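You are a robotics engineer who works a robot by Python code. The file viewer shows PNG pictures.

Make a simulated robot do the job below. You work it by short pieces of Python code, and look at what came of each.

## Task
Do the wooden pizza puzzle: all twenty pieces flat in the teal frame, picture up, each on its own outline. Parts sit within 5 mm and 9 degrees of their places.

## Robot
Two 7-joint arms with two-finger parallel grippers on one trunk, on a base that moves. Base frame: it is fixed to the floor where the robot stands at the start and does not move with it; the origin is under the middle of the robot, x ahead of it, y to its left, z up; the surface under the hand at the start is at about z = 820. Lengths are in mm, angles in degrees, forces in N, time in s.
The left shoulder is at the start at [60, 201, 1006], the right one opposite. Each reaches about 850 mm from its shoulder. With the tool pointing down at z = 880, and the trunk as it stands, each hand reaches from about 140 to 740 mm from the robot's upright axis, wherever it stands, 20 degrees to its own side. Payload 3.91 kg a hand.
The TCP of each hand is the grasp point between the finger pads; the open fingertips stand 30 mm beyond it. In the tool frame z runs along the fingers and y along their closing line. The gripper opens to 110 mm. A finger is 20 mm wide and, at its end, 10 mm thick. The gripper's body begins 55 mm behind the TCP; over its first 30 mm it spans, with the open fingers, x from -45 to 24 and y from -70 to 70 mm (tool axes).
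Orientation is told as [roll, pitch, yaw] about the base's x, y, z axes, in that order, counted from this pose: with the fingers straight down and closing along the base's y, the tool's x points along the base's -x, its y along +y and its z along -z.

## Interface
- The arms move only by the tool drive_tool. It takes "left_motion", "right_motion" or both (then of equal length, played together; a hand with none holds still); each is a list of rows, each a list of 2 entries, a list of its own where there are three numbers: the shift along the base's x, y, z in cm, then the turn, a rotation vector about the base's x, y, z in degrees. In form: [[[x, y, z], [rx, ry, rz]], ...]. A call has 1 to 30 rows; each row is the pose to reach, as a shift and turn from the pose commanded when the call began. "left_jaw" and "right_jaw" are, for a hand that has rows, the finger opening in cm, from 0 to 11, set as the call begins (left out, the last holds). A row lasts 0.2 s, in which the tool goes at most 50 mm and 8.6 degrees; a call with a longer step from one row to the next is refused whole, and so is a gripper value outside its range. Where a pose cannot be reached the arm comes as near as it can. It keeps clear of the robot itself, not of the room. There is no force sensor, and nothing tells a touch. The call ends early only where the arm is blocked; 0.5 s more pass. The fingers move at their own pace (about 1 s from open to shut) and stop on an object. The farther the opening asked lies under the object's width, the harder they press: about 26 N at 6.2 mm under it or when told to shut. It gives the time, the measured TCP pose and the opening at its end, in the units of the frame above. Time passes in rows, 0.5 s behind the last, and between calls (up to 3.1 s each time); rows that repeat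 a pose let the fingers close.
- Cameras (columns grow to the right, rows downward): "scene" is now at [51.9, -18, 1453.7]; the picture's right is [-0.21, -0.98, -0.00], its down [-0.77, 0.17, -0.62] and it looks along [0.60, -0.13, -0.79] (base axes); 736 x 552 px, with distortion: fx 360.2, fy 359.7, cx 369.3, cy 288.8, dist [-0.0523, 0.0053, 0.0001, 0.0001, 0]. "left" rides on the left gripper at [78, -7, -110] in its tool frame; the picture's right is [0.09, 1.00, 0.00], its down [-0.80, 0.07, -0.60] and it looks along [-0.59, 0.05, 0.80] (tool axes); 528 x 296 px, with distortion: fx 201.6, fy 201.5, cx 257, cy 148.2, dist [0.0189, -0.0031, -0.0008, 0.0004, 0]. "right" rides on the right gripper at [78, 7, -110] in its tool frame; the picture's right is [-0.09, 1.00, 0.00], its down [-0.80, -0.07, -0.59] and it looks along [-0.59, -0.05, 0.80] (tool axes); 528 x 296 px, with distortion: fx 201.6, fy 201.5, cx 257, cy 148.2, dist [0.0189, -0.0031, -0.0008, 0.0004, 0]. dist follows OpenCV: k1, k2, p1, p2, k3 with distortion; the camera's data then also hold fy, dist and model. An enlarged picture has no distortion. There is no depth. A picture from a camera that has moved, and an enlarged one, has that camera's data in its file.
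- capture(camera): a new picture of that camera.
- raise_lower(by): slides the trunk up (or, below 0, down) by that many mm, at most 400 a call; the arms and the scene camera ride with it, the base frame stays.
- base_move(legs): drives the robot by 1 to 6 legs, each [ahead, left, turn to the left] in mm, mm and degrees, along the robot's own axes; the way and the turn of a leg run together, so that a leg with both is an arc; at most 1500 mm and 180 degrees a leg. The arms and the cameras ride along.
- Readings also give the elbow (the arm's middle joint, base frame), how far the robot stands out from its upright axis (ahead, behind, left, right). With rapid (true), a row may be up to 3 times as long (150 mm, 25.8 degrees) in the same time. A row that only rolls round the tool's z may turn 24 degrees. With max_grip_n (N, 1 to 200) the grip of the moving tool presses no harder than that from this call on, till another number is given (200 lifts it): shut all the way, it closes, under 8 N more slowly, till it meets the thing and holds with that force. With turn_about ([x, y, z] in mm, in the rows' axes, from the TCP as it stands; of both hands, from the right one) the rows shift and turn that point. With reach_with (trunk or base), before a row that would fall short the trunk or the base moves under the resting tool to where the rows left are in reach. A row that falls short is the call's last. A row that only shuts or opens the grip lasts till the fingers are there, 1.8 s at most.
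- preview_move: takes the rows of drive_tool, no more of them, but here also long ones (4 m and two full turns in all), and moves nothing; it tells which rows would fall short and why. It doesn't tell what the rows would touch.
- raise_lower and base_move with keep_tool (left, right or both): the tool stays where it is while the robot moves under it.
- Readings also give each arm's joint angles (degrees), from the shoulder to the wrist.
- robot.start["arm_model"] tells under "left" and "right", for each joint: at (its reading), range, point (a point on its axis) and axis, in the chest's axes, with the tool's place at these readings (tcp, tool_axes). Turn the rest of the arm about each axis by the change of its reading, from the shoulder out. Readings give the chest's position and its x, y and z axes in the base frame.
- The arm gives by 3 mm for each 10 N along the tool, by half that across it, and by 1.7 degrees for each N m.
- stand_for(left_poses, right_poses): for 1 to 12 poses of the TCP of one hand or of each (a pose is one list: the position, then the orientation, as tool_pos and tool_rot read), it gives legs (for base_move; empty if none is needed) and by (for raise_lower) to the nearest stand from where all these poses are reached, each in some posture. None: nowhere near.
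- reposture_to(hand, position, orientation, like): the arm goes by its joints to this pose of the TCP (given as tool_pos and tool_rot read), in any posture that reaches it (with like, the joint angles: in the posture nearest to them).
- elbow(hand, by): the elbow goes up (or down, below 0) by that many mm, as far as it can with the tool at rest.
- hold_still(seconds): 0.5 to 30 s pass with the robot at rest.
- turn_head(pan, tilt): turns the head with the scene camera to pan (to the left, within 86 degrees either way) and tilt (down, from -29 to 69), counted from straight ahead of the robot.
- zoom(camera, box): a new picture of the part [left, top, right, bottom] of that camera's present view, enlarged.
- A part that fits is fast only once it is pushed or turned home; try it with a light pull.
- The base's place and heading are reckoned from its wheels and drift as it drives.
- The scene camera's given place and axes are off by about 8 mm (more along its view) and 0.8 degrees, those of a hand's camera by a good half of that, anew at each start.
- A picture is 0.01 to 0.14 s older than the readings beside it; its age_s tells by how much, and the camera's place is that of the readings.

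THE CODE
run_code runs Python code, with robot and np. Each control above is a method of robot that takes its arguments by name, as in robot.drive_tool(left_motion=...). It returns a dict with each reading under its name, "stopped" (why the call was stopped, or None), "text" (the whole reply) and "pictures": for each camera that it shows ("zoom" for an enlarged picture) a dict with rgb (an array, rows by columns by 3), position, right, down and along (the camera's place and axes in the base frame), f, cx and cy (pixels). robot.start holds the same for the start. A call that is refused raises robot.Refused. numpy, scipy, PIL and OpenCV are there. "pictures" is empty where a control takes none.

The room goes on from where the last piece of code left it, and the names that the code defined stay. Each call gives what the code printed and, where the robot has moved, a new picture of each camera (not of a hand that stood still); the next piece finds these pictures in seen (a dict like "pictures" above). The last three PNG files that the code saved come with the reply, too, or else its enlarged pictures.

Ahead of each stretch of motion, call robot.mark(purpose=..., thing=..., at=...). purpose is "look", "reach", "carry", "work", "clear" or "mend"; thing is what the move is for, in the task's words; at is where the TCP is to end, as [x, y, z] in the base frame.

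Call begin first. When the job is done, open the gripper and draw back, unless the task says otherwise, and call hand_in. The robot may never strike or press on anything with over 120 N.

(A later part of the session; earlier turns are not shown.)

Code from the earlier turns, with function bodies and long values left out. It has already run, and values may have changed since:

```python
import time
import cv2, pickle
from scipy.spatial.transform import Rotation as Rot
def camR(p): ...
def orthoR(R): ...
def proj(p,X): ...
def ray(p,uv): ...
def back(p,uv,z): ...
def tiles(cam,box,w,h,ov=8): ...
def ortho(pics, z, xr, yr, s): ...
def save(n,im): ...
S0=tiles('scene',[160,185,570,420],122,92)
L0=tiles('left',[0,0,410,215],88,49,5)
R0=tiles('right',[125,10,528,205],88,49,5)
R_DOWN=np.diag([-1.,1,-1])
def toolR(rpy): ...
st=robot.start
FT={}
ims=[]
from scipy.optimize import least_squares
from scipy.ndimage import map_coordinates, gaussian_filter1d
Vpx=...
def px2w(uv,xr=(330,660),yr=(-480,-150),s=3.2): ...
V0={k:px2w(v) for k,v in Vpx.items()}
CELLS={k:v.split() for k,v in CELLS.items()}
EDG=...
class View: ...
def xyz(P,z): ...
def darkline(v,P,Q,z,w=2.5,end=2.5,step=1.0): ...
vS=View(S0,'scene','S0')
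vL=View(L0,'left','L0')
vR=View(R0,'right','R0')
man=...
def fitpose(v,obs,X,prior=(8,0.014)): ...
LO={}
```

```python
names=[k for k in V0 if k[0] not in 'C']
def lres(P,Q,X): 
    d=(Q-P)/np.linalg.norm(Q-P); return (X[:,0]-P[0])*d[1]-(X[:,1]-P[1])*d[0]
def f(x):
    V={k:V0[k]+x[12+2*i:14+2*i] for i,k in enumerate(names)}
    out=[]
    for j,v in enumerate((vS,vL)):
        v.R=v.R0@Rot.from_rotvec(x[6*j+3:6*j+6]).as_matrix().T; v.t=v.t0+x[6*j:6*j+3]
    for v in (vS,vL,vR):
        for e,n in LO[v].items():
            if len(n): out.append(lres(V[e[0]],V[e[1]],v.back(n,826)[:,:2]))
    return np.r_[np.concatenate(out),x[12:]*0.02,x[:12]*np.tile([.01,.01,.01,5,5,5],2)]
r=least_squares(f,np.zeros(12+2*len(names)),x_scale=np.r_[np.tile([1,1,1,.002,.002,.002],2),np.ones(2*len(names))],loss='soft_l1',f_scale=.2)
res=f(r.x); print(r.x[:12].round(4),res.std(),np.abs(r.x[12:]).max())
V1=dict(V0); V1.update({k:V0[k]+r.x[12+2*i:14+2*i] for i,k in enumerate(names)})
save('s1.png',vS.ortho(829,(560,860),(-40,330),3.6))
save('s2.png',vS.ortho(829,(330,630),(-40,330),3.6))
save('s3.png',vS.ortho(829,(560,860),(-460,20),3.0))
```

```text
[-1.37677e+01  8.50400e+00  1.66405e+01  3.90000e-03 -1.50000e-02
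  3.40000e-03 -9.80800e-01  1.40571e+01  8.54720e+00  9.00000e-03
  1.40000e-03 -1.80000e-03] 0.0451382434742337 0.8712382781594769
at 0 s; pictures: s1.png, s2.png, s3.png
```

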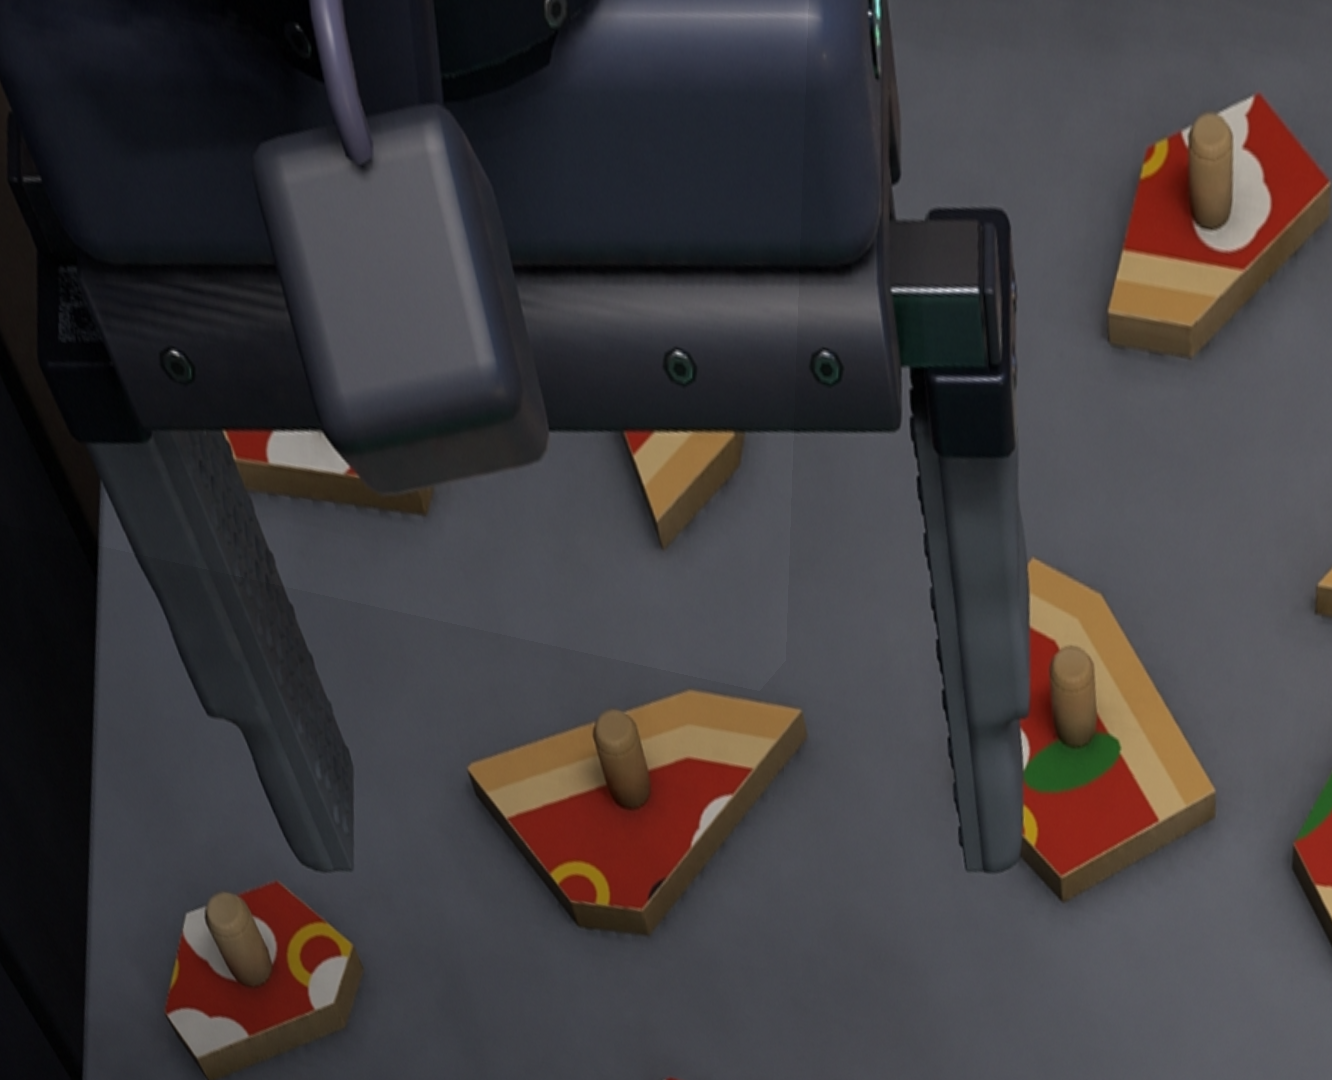

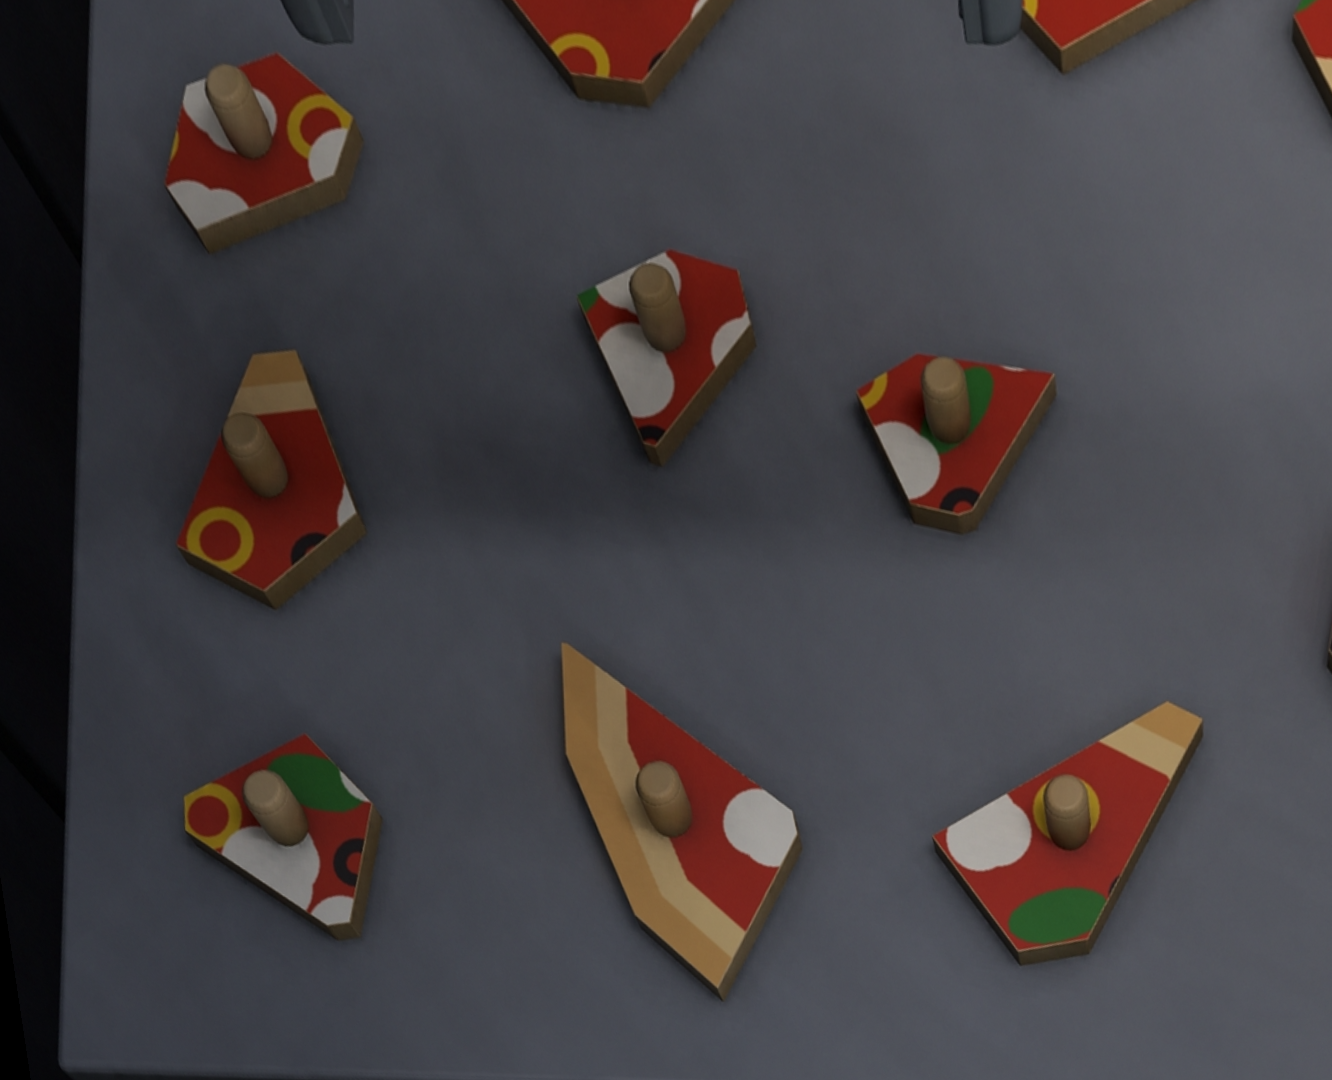

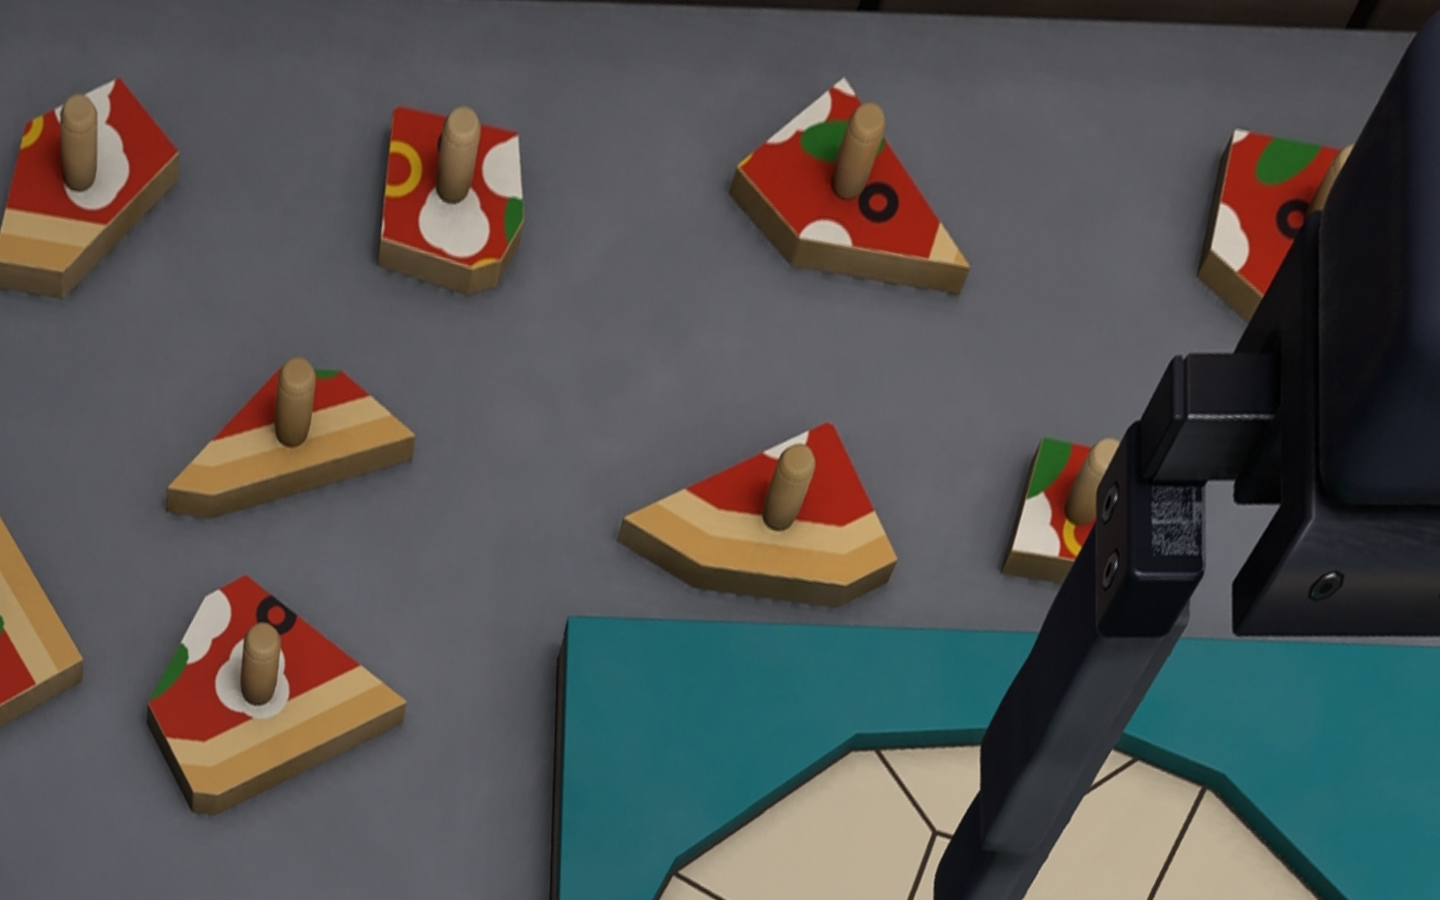

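```python
def stepedge(v,P,Q,z,w=1.5,end=1.5,step=1.0,mode='max',minG=10,ret3=False):
    L=np.linalg.norm(Q-P)
    if L<2*end+0.5: return np.zeros((0,2))
    d=(Q-P)/L; nn=np.array([d[1],-d[0]]); ss=np.arange(end,L-end,step); tt=np.arange(-w-.5,w+.51,0.05)
    X=xyz(P+ss[:,None,None]*d+tt[None,:,None]*nn,z)
    I,ok=v.prof(X)
    if len(I)>2:
        pass
    G=gaussian_filter1d(I,3,axis=1,order=1)/0.05; g=np.linalg.norm(G,axis=-1); out=[]
    for i in np.where(ok)[0]:
        a=g[i]; pk=np.where((a[10:-10]>a[9:-11])&(a[10:-10]>=a[11:-9])&(a[10:-10]>minG))[0]+10
        if not len(pk): continue
        if mode=='max': j=pk[np.argmax(a[pk])]
        elif mode=='last': j=pk[a[pk]>0.2*a[pk].max()][-1]
        elif mode=='near': pk=pk[a[pk]>0.3*a[pk].max()]; j=pk[np.argmin(np.abs(tt[pk]))]
        c=tt[j]+0.05*0.5*(a[j-1]-a[j+1])/(a[j-1]-2*a[j]+a[j+1])
        out.append(P+ss[i]*d+c*nn)
    return v.norm(xyz(np.array(out),z)) if out else np.zeros((0,2))
def area(P): return 0.5*np.sum(P[:,0]*np.roll(P[:,1],-1)-P[:,1]*np.roll(P[:,0],-1))
def ccw(P): P=np.asarray(P,float); return P if area(P)>0 else P[::-1].copy()
def cent(P):
    c=P[:,0]*np.roll(P[:,1],-1)-P[:,1]*np.roll(P[:,0],-1); return ((P+np.roll(P,-1,0))*c[:,None]).sum(0)/(3*c.sum())
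# rim from right view picks
rimpx=[(367,135),(631,123),(764,179),(912,330),(962,497),(927,663),(774,836),(530,906),(374,882),(222,795),(89,553),(103,393),(171,270)]
outpx=[(55,7),(1018,43),(987,1006),(27,975)]
ZR=832.
RIM=ccw(vR.back(vR.norm(xyz(px2w(rimpx),826)),ZR)[:,:2]); OUT=ccw(vR.back(vR.norm(xyz(px2w(outpx),826)),ZR)[:,:2])
def polyobs(v,P,z,**k): return [stepedge(v,P[i],P[(i+1)%len(P)],z,**k) for i in range(len(P))]
def polyres(v,obs,P,z): return np.concatenate([lres(P[i],P[(i+1)%len(P)],v.back(o,z)[:,:2]) if len(o) else np.zeros(0) for i,o in enumerate(obs)])
for it,w in enumerate((2.0,0.8)):
    RO={v:(polyobs(v,RIM,ZR,w=w,mode='last' if it==0 else 'near'),polyobs(v,OUT,ZR,w=w,mode='near',step=3)) for v in (vS,vL,vR)}
    def f(x):
        A=RIM+x[1:27].reshape(-1,2); B=OUT+x[27:].reshape(-1,2)
        return np.r_[np.concatenate([np.r_[polyres(v,o[0],A,ZR+x[0]),polyres(v,o[1],B,ZR+x[0])] for v,o in RO.items()]),x*0.01]
    r=least_squares(f,np.zeros(35),loss='cauchy',f_scale=.15)
    RIM=RIM+r.x[1:27].reshape(-1,2); OUT=OUT+r.x[27:].reshape(-1,2); ZR+=r.x[0]
    print(ZR,np.median(np.abs(r.fun)),np.linalg.norm(OUT-np.roll(OUT,1,0),axis=1))
def w2px(P,xr,yr,s): P=np.asarray(P); return np.stack([(yr[1]-P[...,1])*s-0.5,(xr[1]-P[...,0])*s-0.5],-1)
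def draw(im,P,xr,yr,s,col=(255,0,255),closed=True):
    cv2.polylines(im,[np.round(w2px(P,xr,yr,s)*16).astype(np.int32)],closed,col,1,cv2.LINE_AA,4)
im=vR.ortho(826,(350,640),(-470,-160),4); draw(im,RIM,(350,640),(-470,-160),4); save('r.png',im)
save('l1.png',vL.ortho(829,(620,860),(-500,-220),3.6))
save('l2.png',vL.ortho(829,(400,720),(-130,100),3.6))
```

```text
831.797744448197 0.07795818878082805 [297.71612278 296.06006049 296.46384834 296.68459831]
831.8447006559016 0.0744000718158282 [297.5929014  296.09072114 296.60838766 296.66175899]
at 0 s; pictures: r.png, l1.png, l2.png
```

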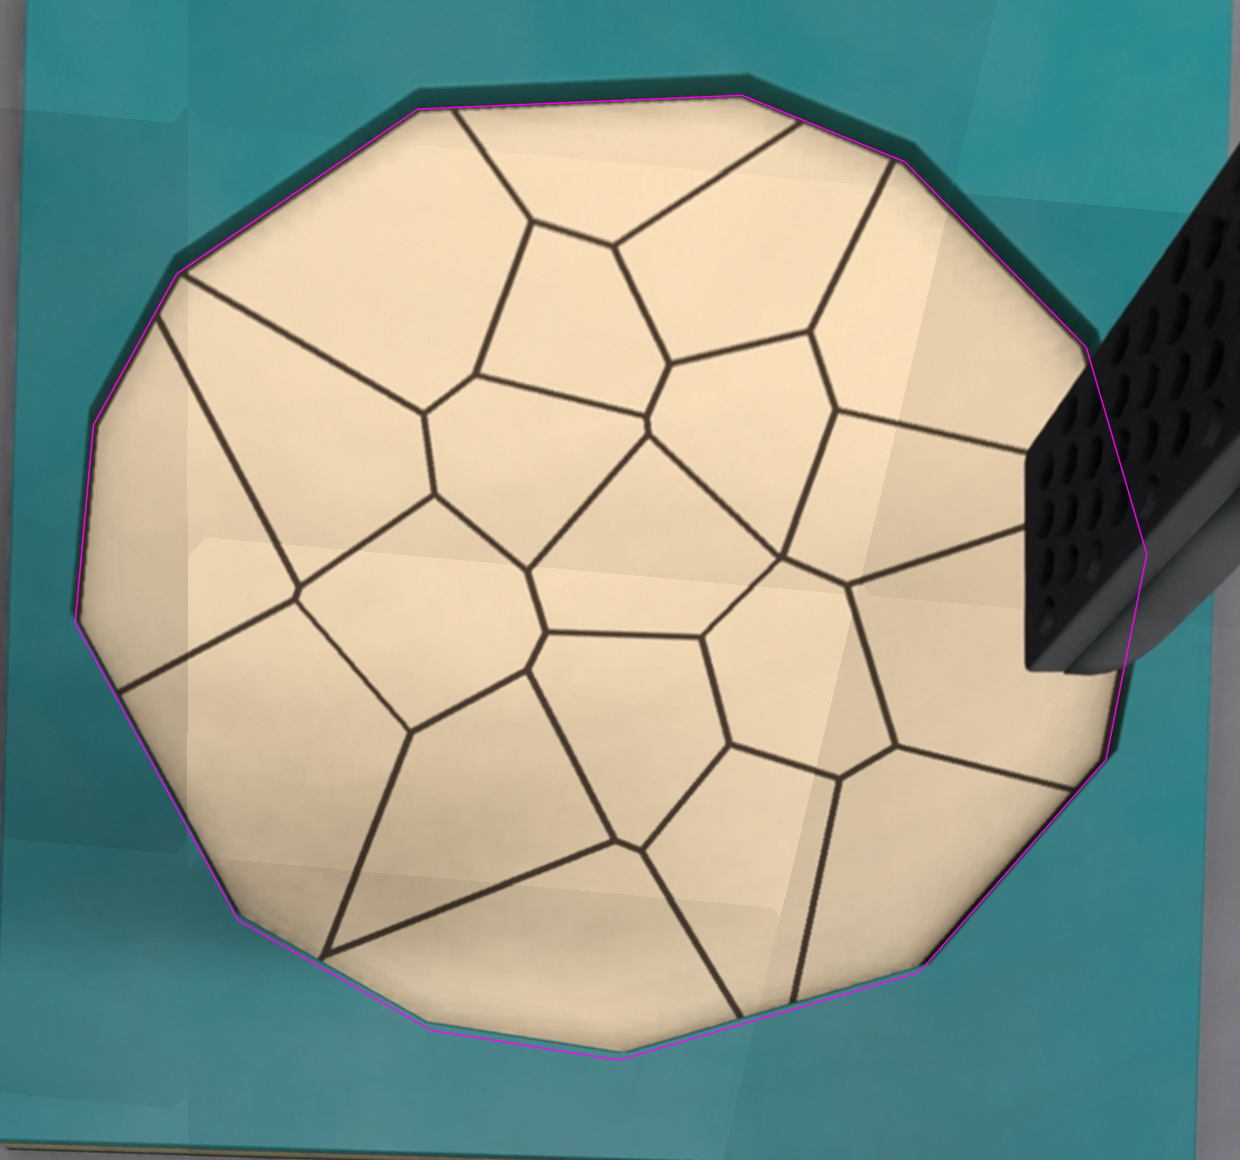

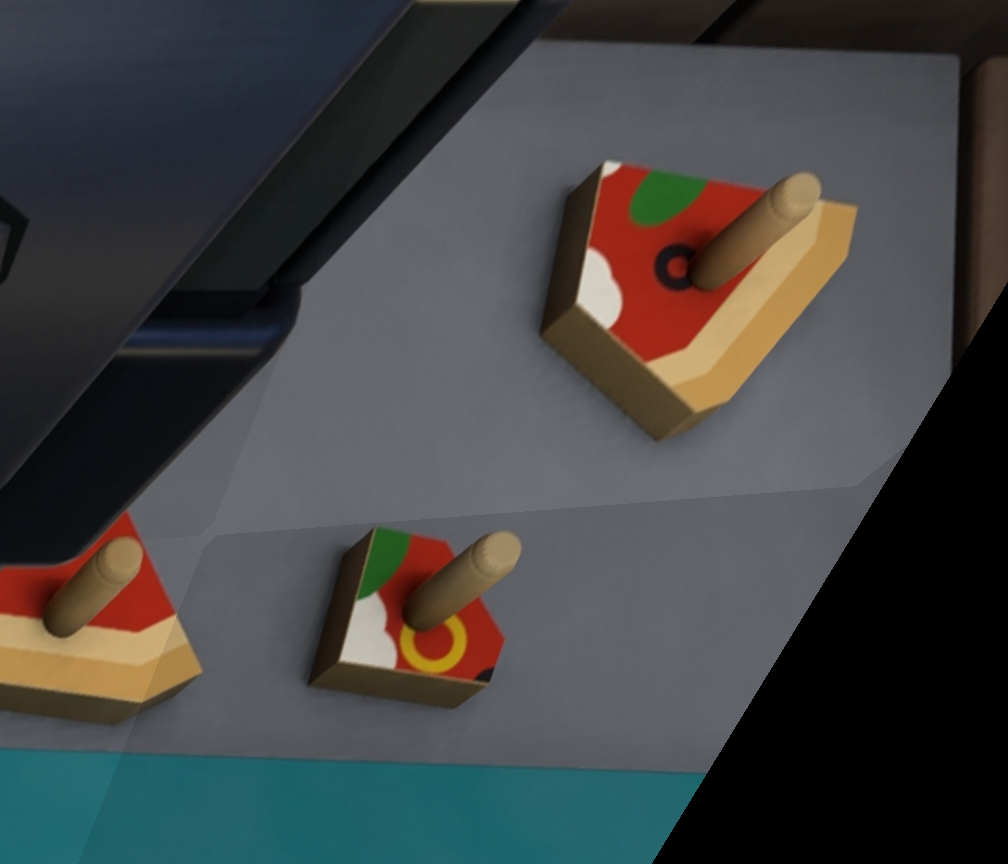

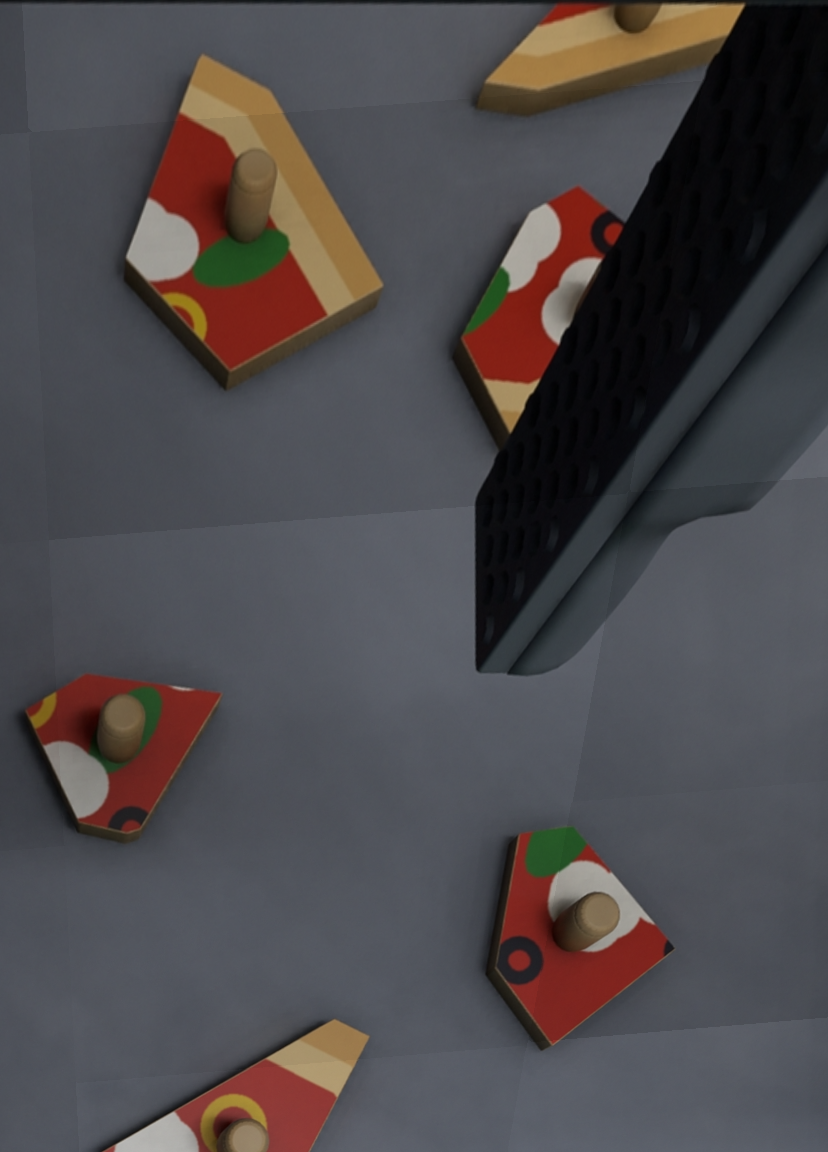

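```python
pk={}
def add(v,xr,yr,s,d):
    for k,p in d.items(): pk[k]=(v,v.norm(xyz(px2w(p,xr,yr,s),829)))
add(vS,(330,630),(-40,330),3.6,{'P13':[(186,86),(277,54),(352,120),(335,176),(198,231),(166,185)],'P14':[(578,295),(668,250),(738,269),(751,327),(658,450),(646,445)],'P15':[(857,390),(918,353),(1055,375),(974,509),(962,515),(909,502)],'P16':[(253,354),(296,350),(357,515),(266,590),(178,545)],'P18':[(184,795),(306,734),(372,803),(351,923),(329,925),(184,829)],'P19':[(563,643),(792,811),(798,834),(721,987),(635,914),(566,752)],'P20':[(933,837),(1168,702),(1202,719),(1088,938),(1020,950)]})
add(vS,(560,860),(-40,330),3.6,{'P10':[(468,768),(690,690),(802,711),(644,909),(572,902)],'P3':[(1146,148),(1257,94),(1329,183),(1192,326),(1108,314)]})
add(vS,(560,860),(-460,20),3.,{'P4':[(396,107),(518,132),(524,219),(501,261),(471,268),(380,237)],'P5':[(845,77),(969,267),(799,238),(737,168)],'P7':[(167,489),(283,366),(341,371),(414,435),(210,495)],'P8':[(623,519),(824,424),(833,424),(896,559),(843,585),(701,566)],'P12':[(148,704),(209,593),(246,575),(405,703),(213,793),(194,793)]})
add(vL,(620,860),(-500,-220),3.6,{'P6':[(606,160),(857,207),(848,259),(728,400),(696,412),(576,303)],'P9':[(375,528),(446,540),(504,638),(490,683),(339,661)]})
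add(vL,(400,720),(-130,100),3.6,{'P11':[(201,54),(271,91),(383,285),(230,371),(126,258)],'P17':[(517,833),(574,826),(675,948),(552,1045),(495,965)]})
def clip(P,a,n,c): # keep n.(x-a)<=c
    out=[]; d=(P-a)@n-c
    for i in range(len(P)):
        j=(i+1)%len(P)
        if d[i]<=0: out.append(P[i])
        if d[i]*d[j]<0: out.append(P[i]+(P[j]-P[i])*d[i]/(d[i]-d[j]))
    return np.array(out)
def onormal(P,Q): d=(Q-P)/np.linalg.norm(Q-P); return np.array([d[1],-d[0]])
def cellpoly(k,V,RIM,gi=0.,go=0.):
    c=CELLS[k]; P0=np.array([V[n] for n in c]); sg=np.sign(area(P0))
    P=np.array([[0,-900],[1200,-900],[1200,300],[0,300.]])
    for i in range(len(RIM)): P=clip(P,RIM[i],onormal(RIM[i],RIM[(i+1)%len(RIM)]),-go)
    for i in range(len(c)):
        a,b=c[i-1],c[i]
        if a[0] in 'BC' and b[0] in 'BC': continue
        P=clip(P,V[a],sg*onormal(V[a],V[b]),-gi)
    return ccw(P)
def rot2(a): c,s=np.cos(a),np.sin(a); return np.array([[c,-s],[s,c]])
def support(P,angs): return (P@np.stack([np.cos(angs),np.sin(angs)])).max(0)
def radial(P,N=360):
    c=cent(P); Q=P-c; a=np.arange(N)*2*np.pi/N; D=np.stack([np.cos(a),np.sin(a)],1); r=np.full(N,1e9)
    for i in range(len(Q)):
        if np.linalg.norm(Q[i]-Q[i-1])<1e-6: continue
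        n=onormal(Q[i-1],Q[i]); den=D@n; r=np.where(den>1e-9,np.minimum(r,(Q[i]@n)/np.maximum(den,1e-9)),r)
    return r
CP={k:cellpoly(k,V1,RIM,1,1) for k in CELLS}; CR={k:radial(P) for k,P in CP.items()}
match={}
for k,(v,n) in pk.items():
    P=ccw(v.back(n,829)[:,:2]); rp=radial(P); sc=[]
    for c in CELLS:
        e=np.array([np.sqrt(np.mean((np.roll(CR[c],s)-rp)**2)) for s in range(360)]); s=int(e.argmin())
        e2=e.copy(); e2[(np.arange(-20,21)+s)%360]=99
        sc.append((round(e.min(),2),c,s,round((rp-np.roll(CR[c],s)).mean(),2),round(e2.min(),2)))
    sc.sort(); match[k]=(sc[0][1],cent(P),np.radians(sc[0][2])); print(k,cent(P).round(1),sc[:2])
print('left over',set(CELLS)-{m[0] for m in match.values()})
```

```text
P13 [590.7 259.8] [(np.float64(0.4), 16, 275, np.float64(0.31), np.float64(2.83)), (np.float64(1.59), 17, 88, np.float64(0.31), np.float64(3.25))]
P14 [537.1 144.5] [(np.float64(0.61), 19, 246, np.float64(0.44), np.float64(3.42)), (np.float64(1.64), 15, 340, np.float64(0.65), np.float64(2.76))]
P15 [511.9  65.9] [(np.float64(0.42), 15, 102, np.float64(0.39), np.float64(2.22)), (np.float64(1.58), 19, 8, np.float64(0.18), np.float64(2.63))]
P16 [496.9 255. ] [(np.float64(0.31), 7, 170, np.float64(0.18), np.float64(4.83)), (np.float64(2.78), 2, 40, np.float64(-1.89), np.float64(5.19))]
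P18 [400.4 249.6] [(np.float64(0.35), 17, 29, np.float64(0.3), np.float64(3.85)), (np.float64(1.72), 16, 216, np.float64(0.3), np.float64(3.34))]
P19 [402.2 142.7] [(np.float64(0.36), 8, 303, np.float64(-0.18), np.float64(7.88)), (np.float64(2.6), 11, 29, np.float64(1.32), np.float64(7.52))]
P20 [398.9  32.8] [(np.float64(0.26), 12, 272, np.float64(0.06), np.float64(7.44)), (np.float64(2.96), 9, 184, np.float64(0.26), np.float64(7.04))]
P10 [640.2 154.3] [(np.float64(0.26), 3, 64, np.float64(-0.0), np.float64(6.75)), (np.float64(2.34), 11, 291, np.float64(1.58), np.float64(6.74))]
P3 [801.1  -6.1] [(np.float64(0.35), 2, 193, np.float64(0.24), np.float64(4.33)), (np.float64(2.77), 6, 357, np.float64(-0.18), np.float64(4.93))]
P4 [ 797.  -131.1] [(np.float64(0.22), 18, 313, np.float64(0.11), np.float64(1.52)), (np.float64(3.41), 20, 121, np.float64(1.8), np.float64(3.62))]
P5 [ 798.6 -262.4] [(np.float64(0.3), 9, 102, np.float64(0.15), np.float64(6.38)), (np.float64(3.08), 12, 190, np.float64(-0.04), np.float64(7.2))]
P7 [716.2 -77.2] [(np.float64(0.27), 1, 194, np.float64(-0.07), np.float64(7.33)), (np.float64(4.08), 7, 293, np.float64(-1.8), np.float64(6.53))]
P8 [ 687.9 -239.4] [(np.float64(0.24), 11, 88, np.float64(-0.09), np.float64(6.72)), (np.float64(2.43), 3, 220, np.float64(-1.67), np.float64(6.88))]
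P12 [630.1 -65.7] [(np.float64(0.39), 13, 171, np.float64(-0.3), np.float64(4.65)), (np.float64(3.07), 5, 305, np.float64(-0.63), np.float64(4.03))]
P6 [ 784.1 -416.1] [(np.float64(0.32), 5, 331, np.float64(-0.28), np.float64(4.67)), (np.float64(2.84), 13, 197, np.float64(0.05), np.float64(3.98))]
P9 [ 689.8 -336.9] [(np.float64(0.18), 14, 5, np.float64(-0.01), np.float64(3.25)), (np.float64(2.02), 19, 306, np.float64(-1.18), np.float64(3.01))]
P11 [657.7  31.9] [(np.float64(0.28), 10, 181, np.float64(-0.21), np.float64(5.44)), (np.float64(3.21), 13, 272, np.float64(0.16), np.float64(5.51))]
P17 [461.2 -58.6] [(np.float64(0.37), 20, 262, np.float64(0.27), np.float64(3.7)), (np.float64(2.56), 16, 159, np.float64(1.17), np.float64(3.48))]
left over {4, 6}
at 0 s; pictures: none, as the robot has not moved
```

```python
PC={m[0]:dict(c=m[1].copy(),a=m[2]) for k,m in match.items()}   # loose pose: centroid (of the 1mm-inset shape) and turn from its place
def edgelines(k):
    # list of edges as (kind,ids) for the inset polygon
    P=cellpoly(k,V1,RIM,0.8,0.8); c=CELLS[k]; sg=np.sign(area(np.array([V1[n] for n in c]))); E=[]
    cand=[('r',i,(i+1)%13) for i in range(13)]+[('v',)+((c[i-1],c[i]) if sg>0 else (c[i],c[i-1])) for i in range(len(c)) if not(c[i-1][0] in 'BC' and c[i][0] in 'BC')]
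    for i in range(len(P)):
        A,B=P[i],P[(i+1)%len(P)]
        e=[np.abs(lres(*((RIM[q[1]],RIM[q[2]]) if q[0]=='r' else (V1[q[1]],V1[q[2]])),np.array([A,B]))+0.8).max() for q in cand]
        E.append(cand[int(np.argmin(e))]); assert min(e)<1e-3,(k,i,min(e))
    return E
EL={k:edgelines(k) for k in CELLS}
def shape(k,V,RIM,gi,go):
    N=[];C=[]
    for q in EL[k]:
        A,B=(RIM[q[1]],RIM[q[2]]) if q[0]=='r' else (V[q[1]],V[q[2]])
        n=onormal(A,B); N.append(n); C.append(n@A-(go if q[0]=='r' else gi))
    N=np.array(N);C=np.array(C); N0=np.roll(N,1,0); C0=np.roll(C,1)
    det=N0[:,0]*N[:,1]-N0[:,1]*N[:,0]
    return np.stack([(C0*N[:,1]-C*N0[:,1])/det,(N0[:,0]*C-N[:,0]*C0)/det],1),N,C
def placed(P,c0,pose): return (P-c0)@rot2(pose['a']).T+pose['c']
def pieceobs(v,P,z,w,mode='near',step=1.0):
    out=[]
    for i in range(len(P)):
        A,B=P[i],P[(i+1)%len(P)]; o=stepedge(v,A,B,z,w=w,mode=mode,step=step,minG=12)
        if len(o):
            X=v.back(o,z); X[:,:2]-=onormal(A,B)*1.0
            I,ok=v.prof(X[:,None,:]); I=I[:,0]; mx=I.max(1); mn=I.min(1)
            o=o[ok&(((mx-mn)>45)|(mn>135))]
        out.append(o)
    return out
ZF=826.;ZT=829.;GI=GO=0.8
C0={k:cent(CP[k]) for k in CELLS}
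VIS={vS:[k for k in PC if k not in ()],vL:[3,10,19,15,7,17,8,12,20,14,5,13,11,1,16],vR:[3,13,16,19,15,8,12,20,11,14,7]}
# first: per view piece poses
def fitpiece(v,k,pose,z,ws=(2.0,1.0,0.6),mode0='max',P0=None):
    P0=shape(k,V1,RIM,GI,GO)[0] if P0 is None else P0; pose=dict(pose)
    for it,w in enumerate(ws):
        obs=pieceobs(v,placed(P0,C0[k],pose),z,w,mode0 if it==0 else 'near')
        if sum(map(len,obs))<15: return pose,obs,9
        def f(x): return np.r_[polyres(v,obs,placed(P0,C0[k],dict(c=pose['c']+x[:2],a=pose['a']+x[2]/30)),z),x*0.05]
        r=least_squares(f,np.zeros(3),loss='cauchy',f_scale=max(.15,w/4))
        pose=dict(c=pose['c']+r.x[:2],a=pose['a']+r.x[2]/30)
    return pose,obs,np.median(np.abs(r.fun[:-3]))
PO={}
for v in (vS,vL,vR):
    for k in VIS[v]:
        po,obs,e=fitpiece(v,k,PC[k],ZT); PO[v,k]=obs
        print(v.name,k,(po['c']-PC[k]['c']).round(2),np.degrees(po['a']-PC[k]['a']).round(2),round(e,2),sum(map(len,obs)))
```

```text
S0 16 [0.5  0.38] 0.28 0.1 76
S0 19 [0.45 0.74] -0.19 0.04 63
S0 15 [0.23 0.55] 0.23 0.08 109
S0 7 [0.16 0.57] -0.36 0.1 115
S0 17 [-0.01  0.35] 0.01 0.05 77
S0 8 [0.42 0.25] -0.57 0.16 231
S0 12 [0.16 0.32] 0.12 0.09 184
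S0 3 [0.17 0.56] -0.08 0.08 213
S0 2 [0.25 0.02] 0.06 0.11 172
S0 18 [0.18 0.41] 0.08 0.14 144
S0 9 [0.1  0.46] 0.3 0.08 184
S0 1 [ 0.1  -0.09] -0.17 0.1 174
S0 11 [0.19 0.01] -0.55 0.15 212
S0 13 [-0.12 -0.03] 0.79 0.08 207
S0 5 [ 1.42 -1.67] 0.94 0.16 37
S0 14 [1.11 0.86] 0.11 0.08 42
S0 10 [-0.39 -0.65] 0.53 0.06 147
S0 20 [-1.64 -1.48] -0.85 0.09 136
L0 3 [0.59 0.51] 0.01 0.12 211
L0 10 [-0.06  0.37] 0.65 0.16 227
L0 19 [1.31 0.84] -0.08 0.04 62
L0 15 [1.35 1.08] -0.06 0.06 111
L0 7 [1.54 0.46] -0.57 0.08 146
L0 17 [1.95 0.72] 0.1 0.08 85
L0 8 [2.17 0.83] -0.61 0.11 209
L0 12 [-0.42 -0.28] 0.18 0.02 50
L0 20 [-0.2   0.11] -0.31 0.05 138
L0 14 [-0.3   0.28] 0.44 0.11 114
L0 5 [0.54 0.41] 0.7 0.17 161
L0 13 [0.23 1.09] 0.58 0.08 85
L0 11 [0.31 3.  ] -0.79 0.12 122
L0 1 [-0.    1.18] -0.16 0.08 98
L0 16 [ 0.89 -0.2 ] 1.22 0.11 46
R0 3 [ 1.11 -0.69] -0.17 0.18 177
R0 13 [ 0.12 -1.85] 0.93 0.06 158
R0 16 [ 1.51 -1.08] -0.76 0.1 104
R0 19 [ 1.01 -1.27] -0.33 0.11 112
R0 15 [ 0.86 -1.66] 0.34 0.06 113
R0 8 [ 1.19 -2.37] -0.15 0.14 222
R0 12 [ 1.06 -2.4 ] 0.03 0.13 198
R0 20 [-0.89 -3.88] -0.69 0.08 131
R0 11 [ 0.26 -1.58] -1.18 0.12 125
R0 14 [ 0.26 -1.1 ] -1.34 0.14 42
R0 7 [ 0.76 -0.81] -0.01 0.11 79
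at 0 s; pictures: none, as the robot has not moved
```

```python
def pieceobs(v,P,z,w,mode='near',step=1.0):
    out=[]
    for i in range(len(P)):
        A,B=P[i],P[(i+1)%len(P)]; o=stepedge(v,A,B,z,w=w,mode=mode,step=step,minG=12)
        if len(o):
            X=v.back(o,z); X[:,:2]-=onormal(A,B)*1.0
            I,ok=v.prof(X[:,None,:]); I=I[:,0]; mx=I.max(1); mn=I.min(1)
            o=o[ok&(((mx-mn)>35)|((mn>105)&(I[:,0]>I[:,2]-3)))]
        out.append(o)
    return out
FC={('left',-1):[(412,99),(441,298)],('left',1):[(371,89),(311,270)],('right',-1):[(414,76),(477,268)],('right',1):[(432,73),(399,280)]}
FN={k:(((np.array(p)+0.5)/1.5-0.5)-[FT[k]['cx'],FT[k]['cy']])/FT[k]['f'] for k,p in FC.items()}
MT0={'left':np.array([78,-7,-110.]),'right':np.array([78,7,-110.])}
def nomR(sg): # camera axes in tool frame (rows)
    return None
TR={h:toolR(st[h+'_tool_rot']) for h in ('left','right')}; TP={h:np.array(st[h+'_tool_pos']) for h in ('left','right')}
ks=sorted(PC)
def unpack(x):
    i=18; d={}
    d['ZF'],d['ZR'],d['ZT'],d['gi'],d['go']=np.array([ZF,ZR,ZT,GI,GO])+x[i:i+5]; i+=5
    d['fg']=x[i:i+3]; i+=3
    d['V']=dict(V1); d['V'].update({k:V1[k]+x[i+2*j:i+2*j+2] for j,k in enumerate(names)}); i+=2*len(names)
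    d['RIM']=RIM+x[i:i+26].reshape(-1,2); i+=26
    d['OUT']=OUT+x[i:i+8].reshape(-1,2); i+=8
    d['PC']={k:dict(c=PC[k]['c']+x[i+3*j:i+3*j+2],a=PC[k]['a']+x[i+3*j+2]/30) for j,k in enumerate(ks)}
    return d
NX=18+8+2*len(names)+34+3*len(ks)
def BA(x):
    d=unpack(x); out=[]
    for j,v in enumerate((vS,vL,vR)):
        v.R=v.R0@Rot.from_rotvec(x[6*j+3:6*j+6]/500).as_matrix().T; v.t=v.t0+x[6*j:6*j+3]
        for e,n in LO[v].items():
            if len(n): out.append(lres(d['V'][e[0]],d['V'][e[1]],v.back(n,d['ZF'])[:,:2])/0.15)
        out.append(polyres(v,RO[v][0],d['RIM'],d['ZR'])/0.4); out.append(polyres(v,RO[v][1],d['OUT'],d['ZR'])/0.4)
    for k in ks:
        P=placed(shape(k,d['V'],d['RIM'],d['gi'],d['go'])[0],C0[k],d['PC'][k])
        for v in (vS,vL,vR):
            if (v,k) in PO: out.append(polyres(v,PO[v,k],P,d['ZT'])/0.3)
    o=np.concatenate(out); o=np.sign(o)*np.sqrt(np.log1p(o*o))*0.5
    pr=[x[0:3]/[6,6,7],x[3:6]/500/0.009,x[6:9]/3,x[9:12]/500/0.005,x[12:15]/3,x[15:18]/500/0.005,d['fg']/[0.7,0.7,0.5],x[26:]*0.005]
    for h,v in (('left',vL),('right',vR)):
        for sg in (-1,1):
            X=np.array([[s*(9.7+d['fg'][0]),sg*(55.5+d['fg'][1]),29.8+d['fg'][2]] for s in (1,-1)])
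            Xw=(X-MT0[h])@TR[h].T+v.t0
            pr.append(((v.norm(Xw)-FN[h,sg])*160/0.25).ravel())
    return np.r_[o,np.concatenate(pr)]
for k in ks: PC[k]=fitpiece(vS if k not in (5,14,20,10) else vL,k,PC[k],ZT)[0]
for v,k in list(PO): PO[v,k]=fitpiece(v,k,PC[k],ZT,ws=(3,1.2,.6))[1]
t=time.time(); r=least_squares(BA,np.zeros(NX),max_nfev=25); print(time.time()-t)
res=BA(r.x); d=unpack(r.x)
print(r.x[:18].reshape(3,6).round(2),{k:np.round(d[k],2) for k in ('ZF','ZR','ZT','gi','go','fg')},res[-16:].round(1),np.linalg.norm(d['OUT']-np.roll(d['OUT'],1,0),axis=1))
cov=np.linalg.inv(r.jac.T@r.jac); print(np.sqrt(np.diag(cov))[:26].round(2))
```

```text
134.81603598594666
[[-4.9   1.78  3.33  0.01 -6.55 -1.75]
 [-1.89  0.37  1.51  3.39  0.04 -3.48]
 [ 1.18 -2.25 -4.98 -2.93  2.26 -3.64]] {'ZF': np.float64(829.55), 'ZR': np.float64(835.22), 'ZT': np.float64(827.97), 'gi': np.float64(0.66), 'go': np.float64(0.85), 'fg': array([-0.1 ,  0.39, -0.08])} [ 0.2  1.4  0.4  0.7 -0.4 -1.1 -0.2  0.1 -0.7  0.6  0.1  0.1 -0.1 -0.9
  0.4 -0.8] [289.46318372 289.45548548 289.24439088 289.37614351]
[0.66 0.4  1.21 0.18 0.17 0.32 0.72 0.15 1.27 0.14 0.19 0.29 0.71 0.15
 1.26 0.14 0.17 0.3  1.38 1.38 1.38 0.01 0.04 0.13 0.5  0.49]
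at 0 s; pictures: none, as the robot has not moved
```

```python
ZF,ZR,ZT,GI,GO=[float(d[k]) for k in ('ZF','ZR','ZT','gi','go')]; V1=d['V']; RIM=d['RIM']; OUT=d['OUT']
SH={k:shape(k,V1,RIM,GI,GO)[0] for k in CELLS}
PCn={}
for k in ks:
    P=placed(SH[k],C0[k],d['PC'][k]); PCn[k]=dict(c=cent(P),a=d['PC'][k]['a'])
PC=PCn; C0={k:cent(SH[k]) for k in CELLS}
for k in sorted(CELLS): print(k,C0[k].round(1),(PC[k]['c'].round(1),round((np.degrees(PC[k]['a'])+180)%360-180)) if k in PC else None)
a=robot.zoom(camera='scene',box=[150,330,600,552])
im=np.clip((a['pictures']['zoom']['rgb']/255.)**0.55*255,0,255).astype(np.uint8); save('a.png',cv2.resize(im,None,fx=2,fy=2))
b=robot.capture(camera='scene'); im=np.clip((b['pictures']['scene']['rgb']/255.)**0.5*255,0,255).astype(np.uint8); save('b.png',cv2.resize(im,None,fx=2,fy=2))
print(robot.stand_for(left_poses=[[745,250,862,0,0,0],[400,250,862,0,0,0],[490,-320,862,0,0,-30]],right_poses=[[790,-410,862,0,0,0],[795,-10,862,0,0,0],[410,-320,862,0,0,0]])['text'])
```

```text
1 [ 592.  -319.5] (array([709.4, -89.6]), -166)
2 [ 570.3 -352.7] (array([792.8, -20.5]), -167)
3 [ 547.6 -401.2] (array([636.1, 138. ]), 64)
4 [ 508.8 -393.6] None
5 [ 472.8 -414.7] (array([ 776. , -426.2]), -28)
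6 [ 419.6 -390.3] None
7 [ 417.8 -350.2] (array([496.2, 237.4]), 170)
8 [ 395.9 -302.2] (array([403.6, 128.2]), -58)
9 [ 432.5 -282.9] (array([ 789.6, -271.3]), 103)
10 [ 443.4 -234.6] (array([652.2,  17. ]), -179)
11 [ 502.  -209.4] (array([ 681.4, -248.6]), 87)
12 [ 525.6 -241.6] (array([399.6,  20.6]), -88)
13 [ 567.  -262.8] (array([625.1, -77.8]), 172)
14 [ 550.7 -308.8] (array([ 682.8, -347.2]), 5)
15 [ 525.8 -351.1] (array([510.3,  52.4]), 102)
16 [ 465.7 -362.7] (array([588.3, 241. ]), -85)
17 [ 454.5 -322.3] (array([402. , 232.7]), 29)
18 [ 481.  -272.6] (array([ 788.5, -142.5]), -47)
19 [ 518.2 -296.1] (array([535.5, 129.3]), -115)
20 [ 494.7 -326.4] (array([458.3, -71.2]), -98)
legs: None
by: None
at 0 s; pictures: scene, a.png, b.png
```

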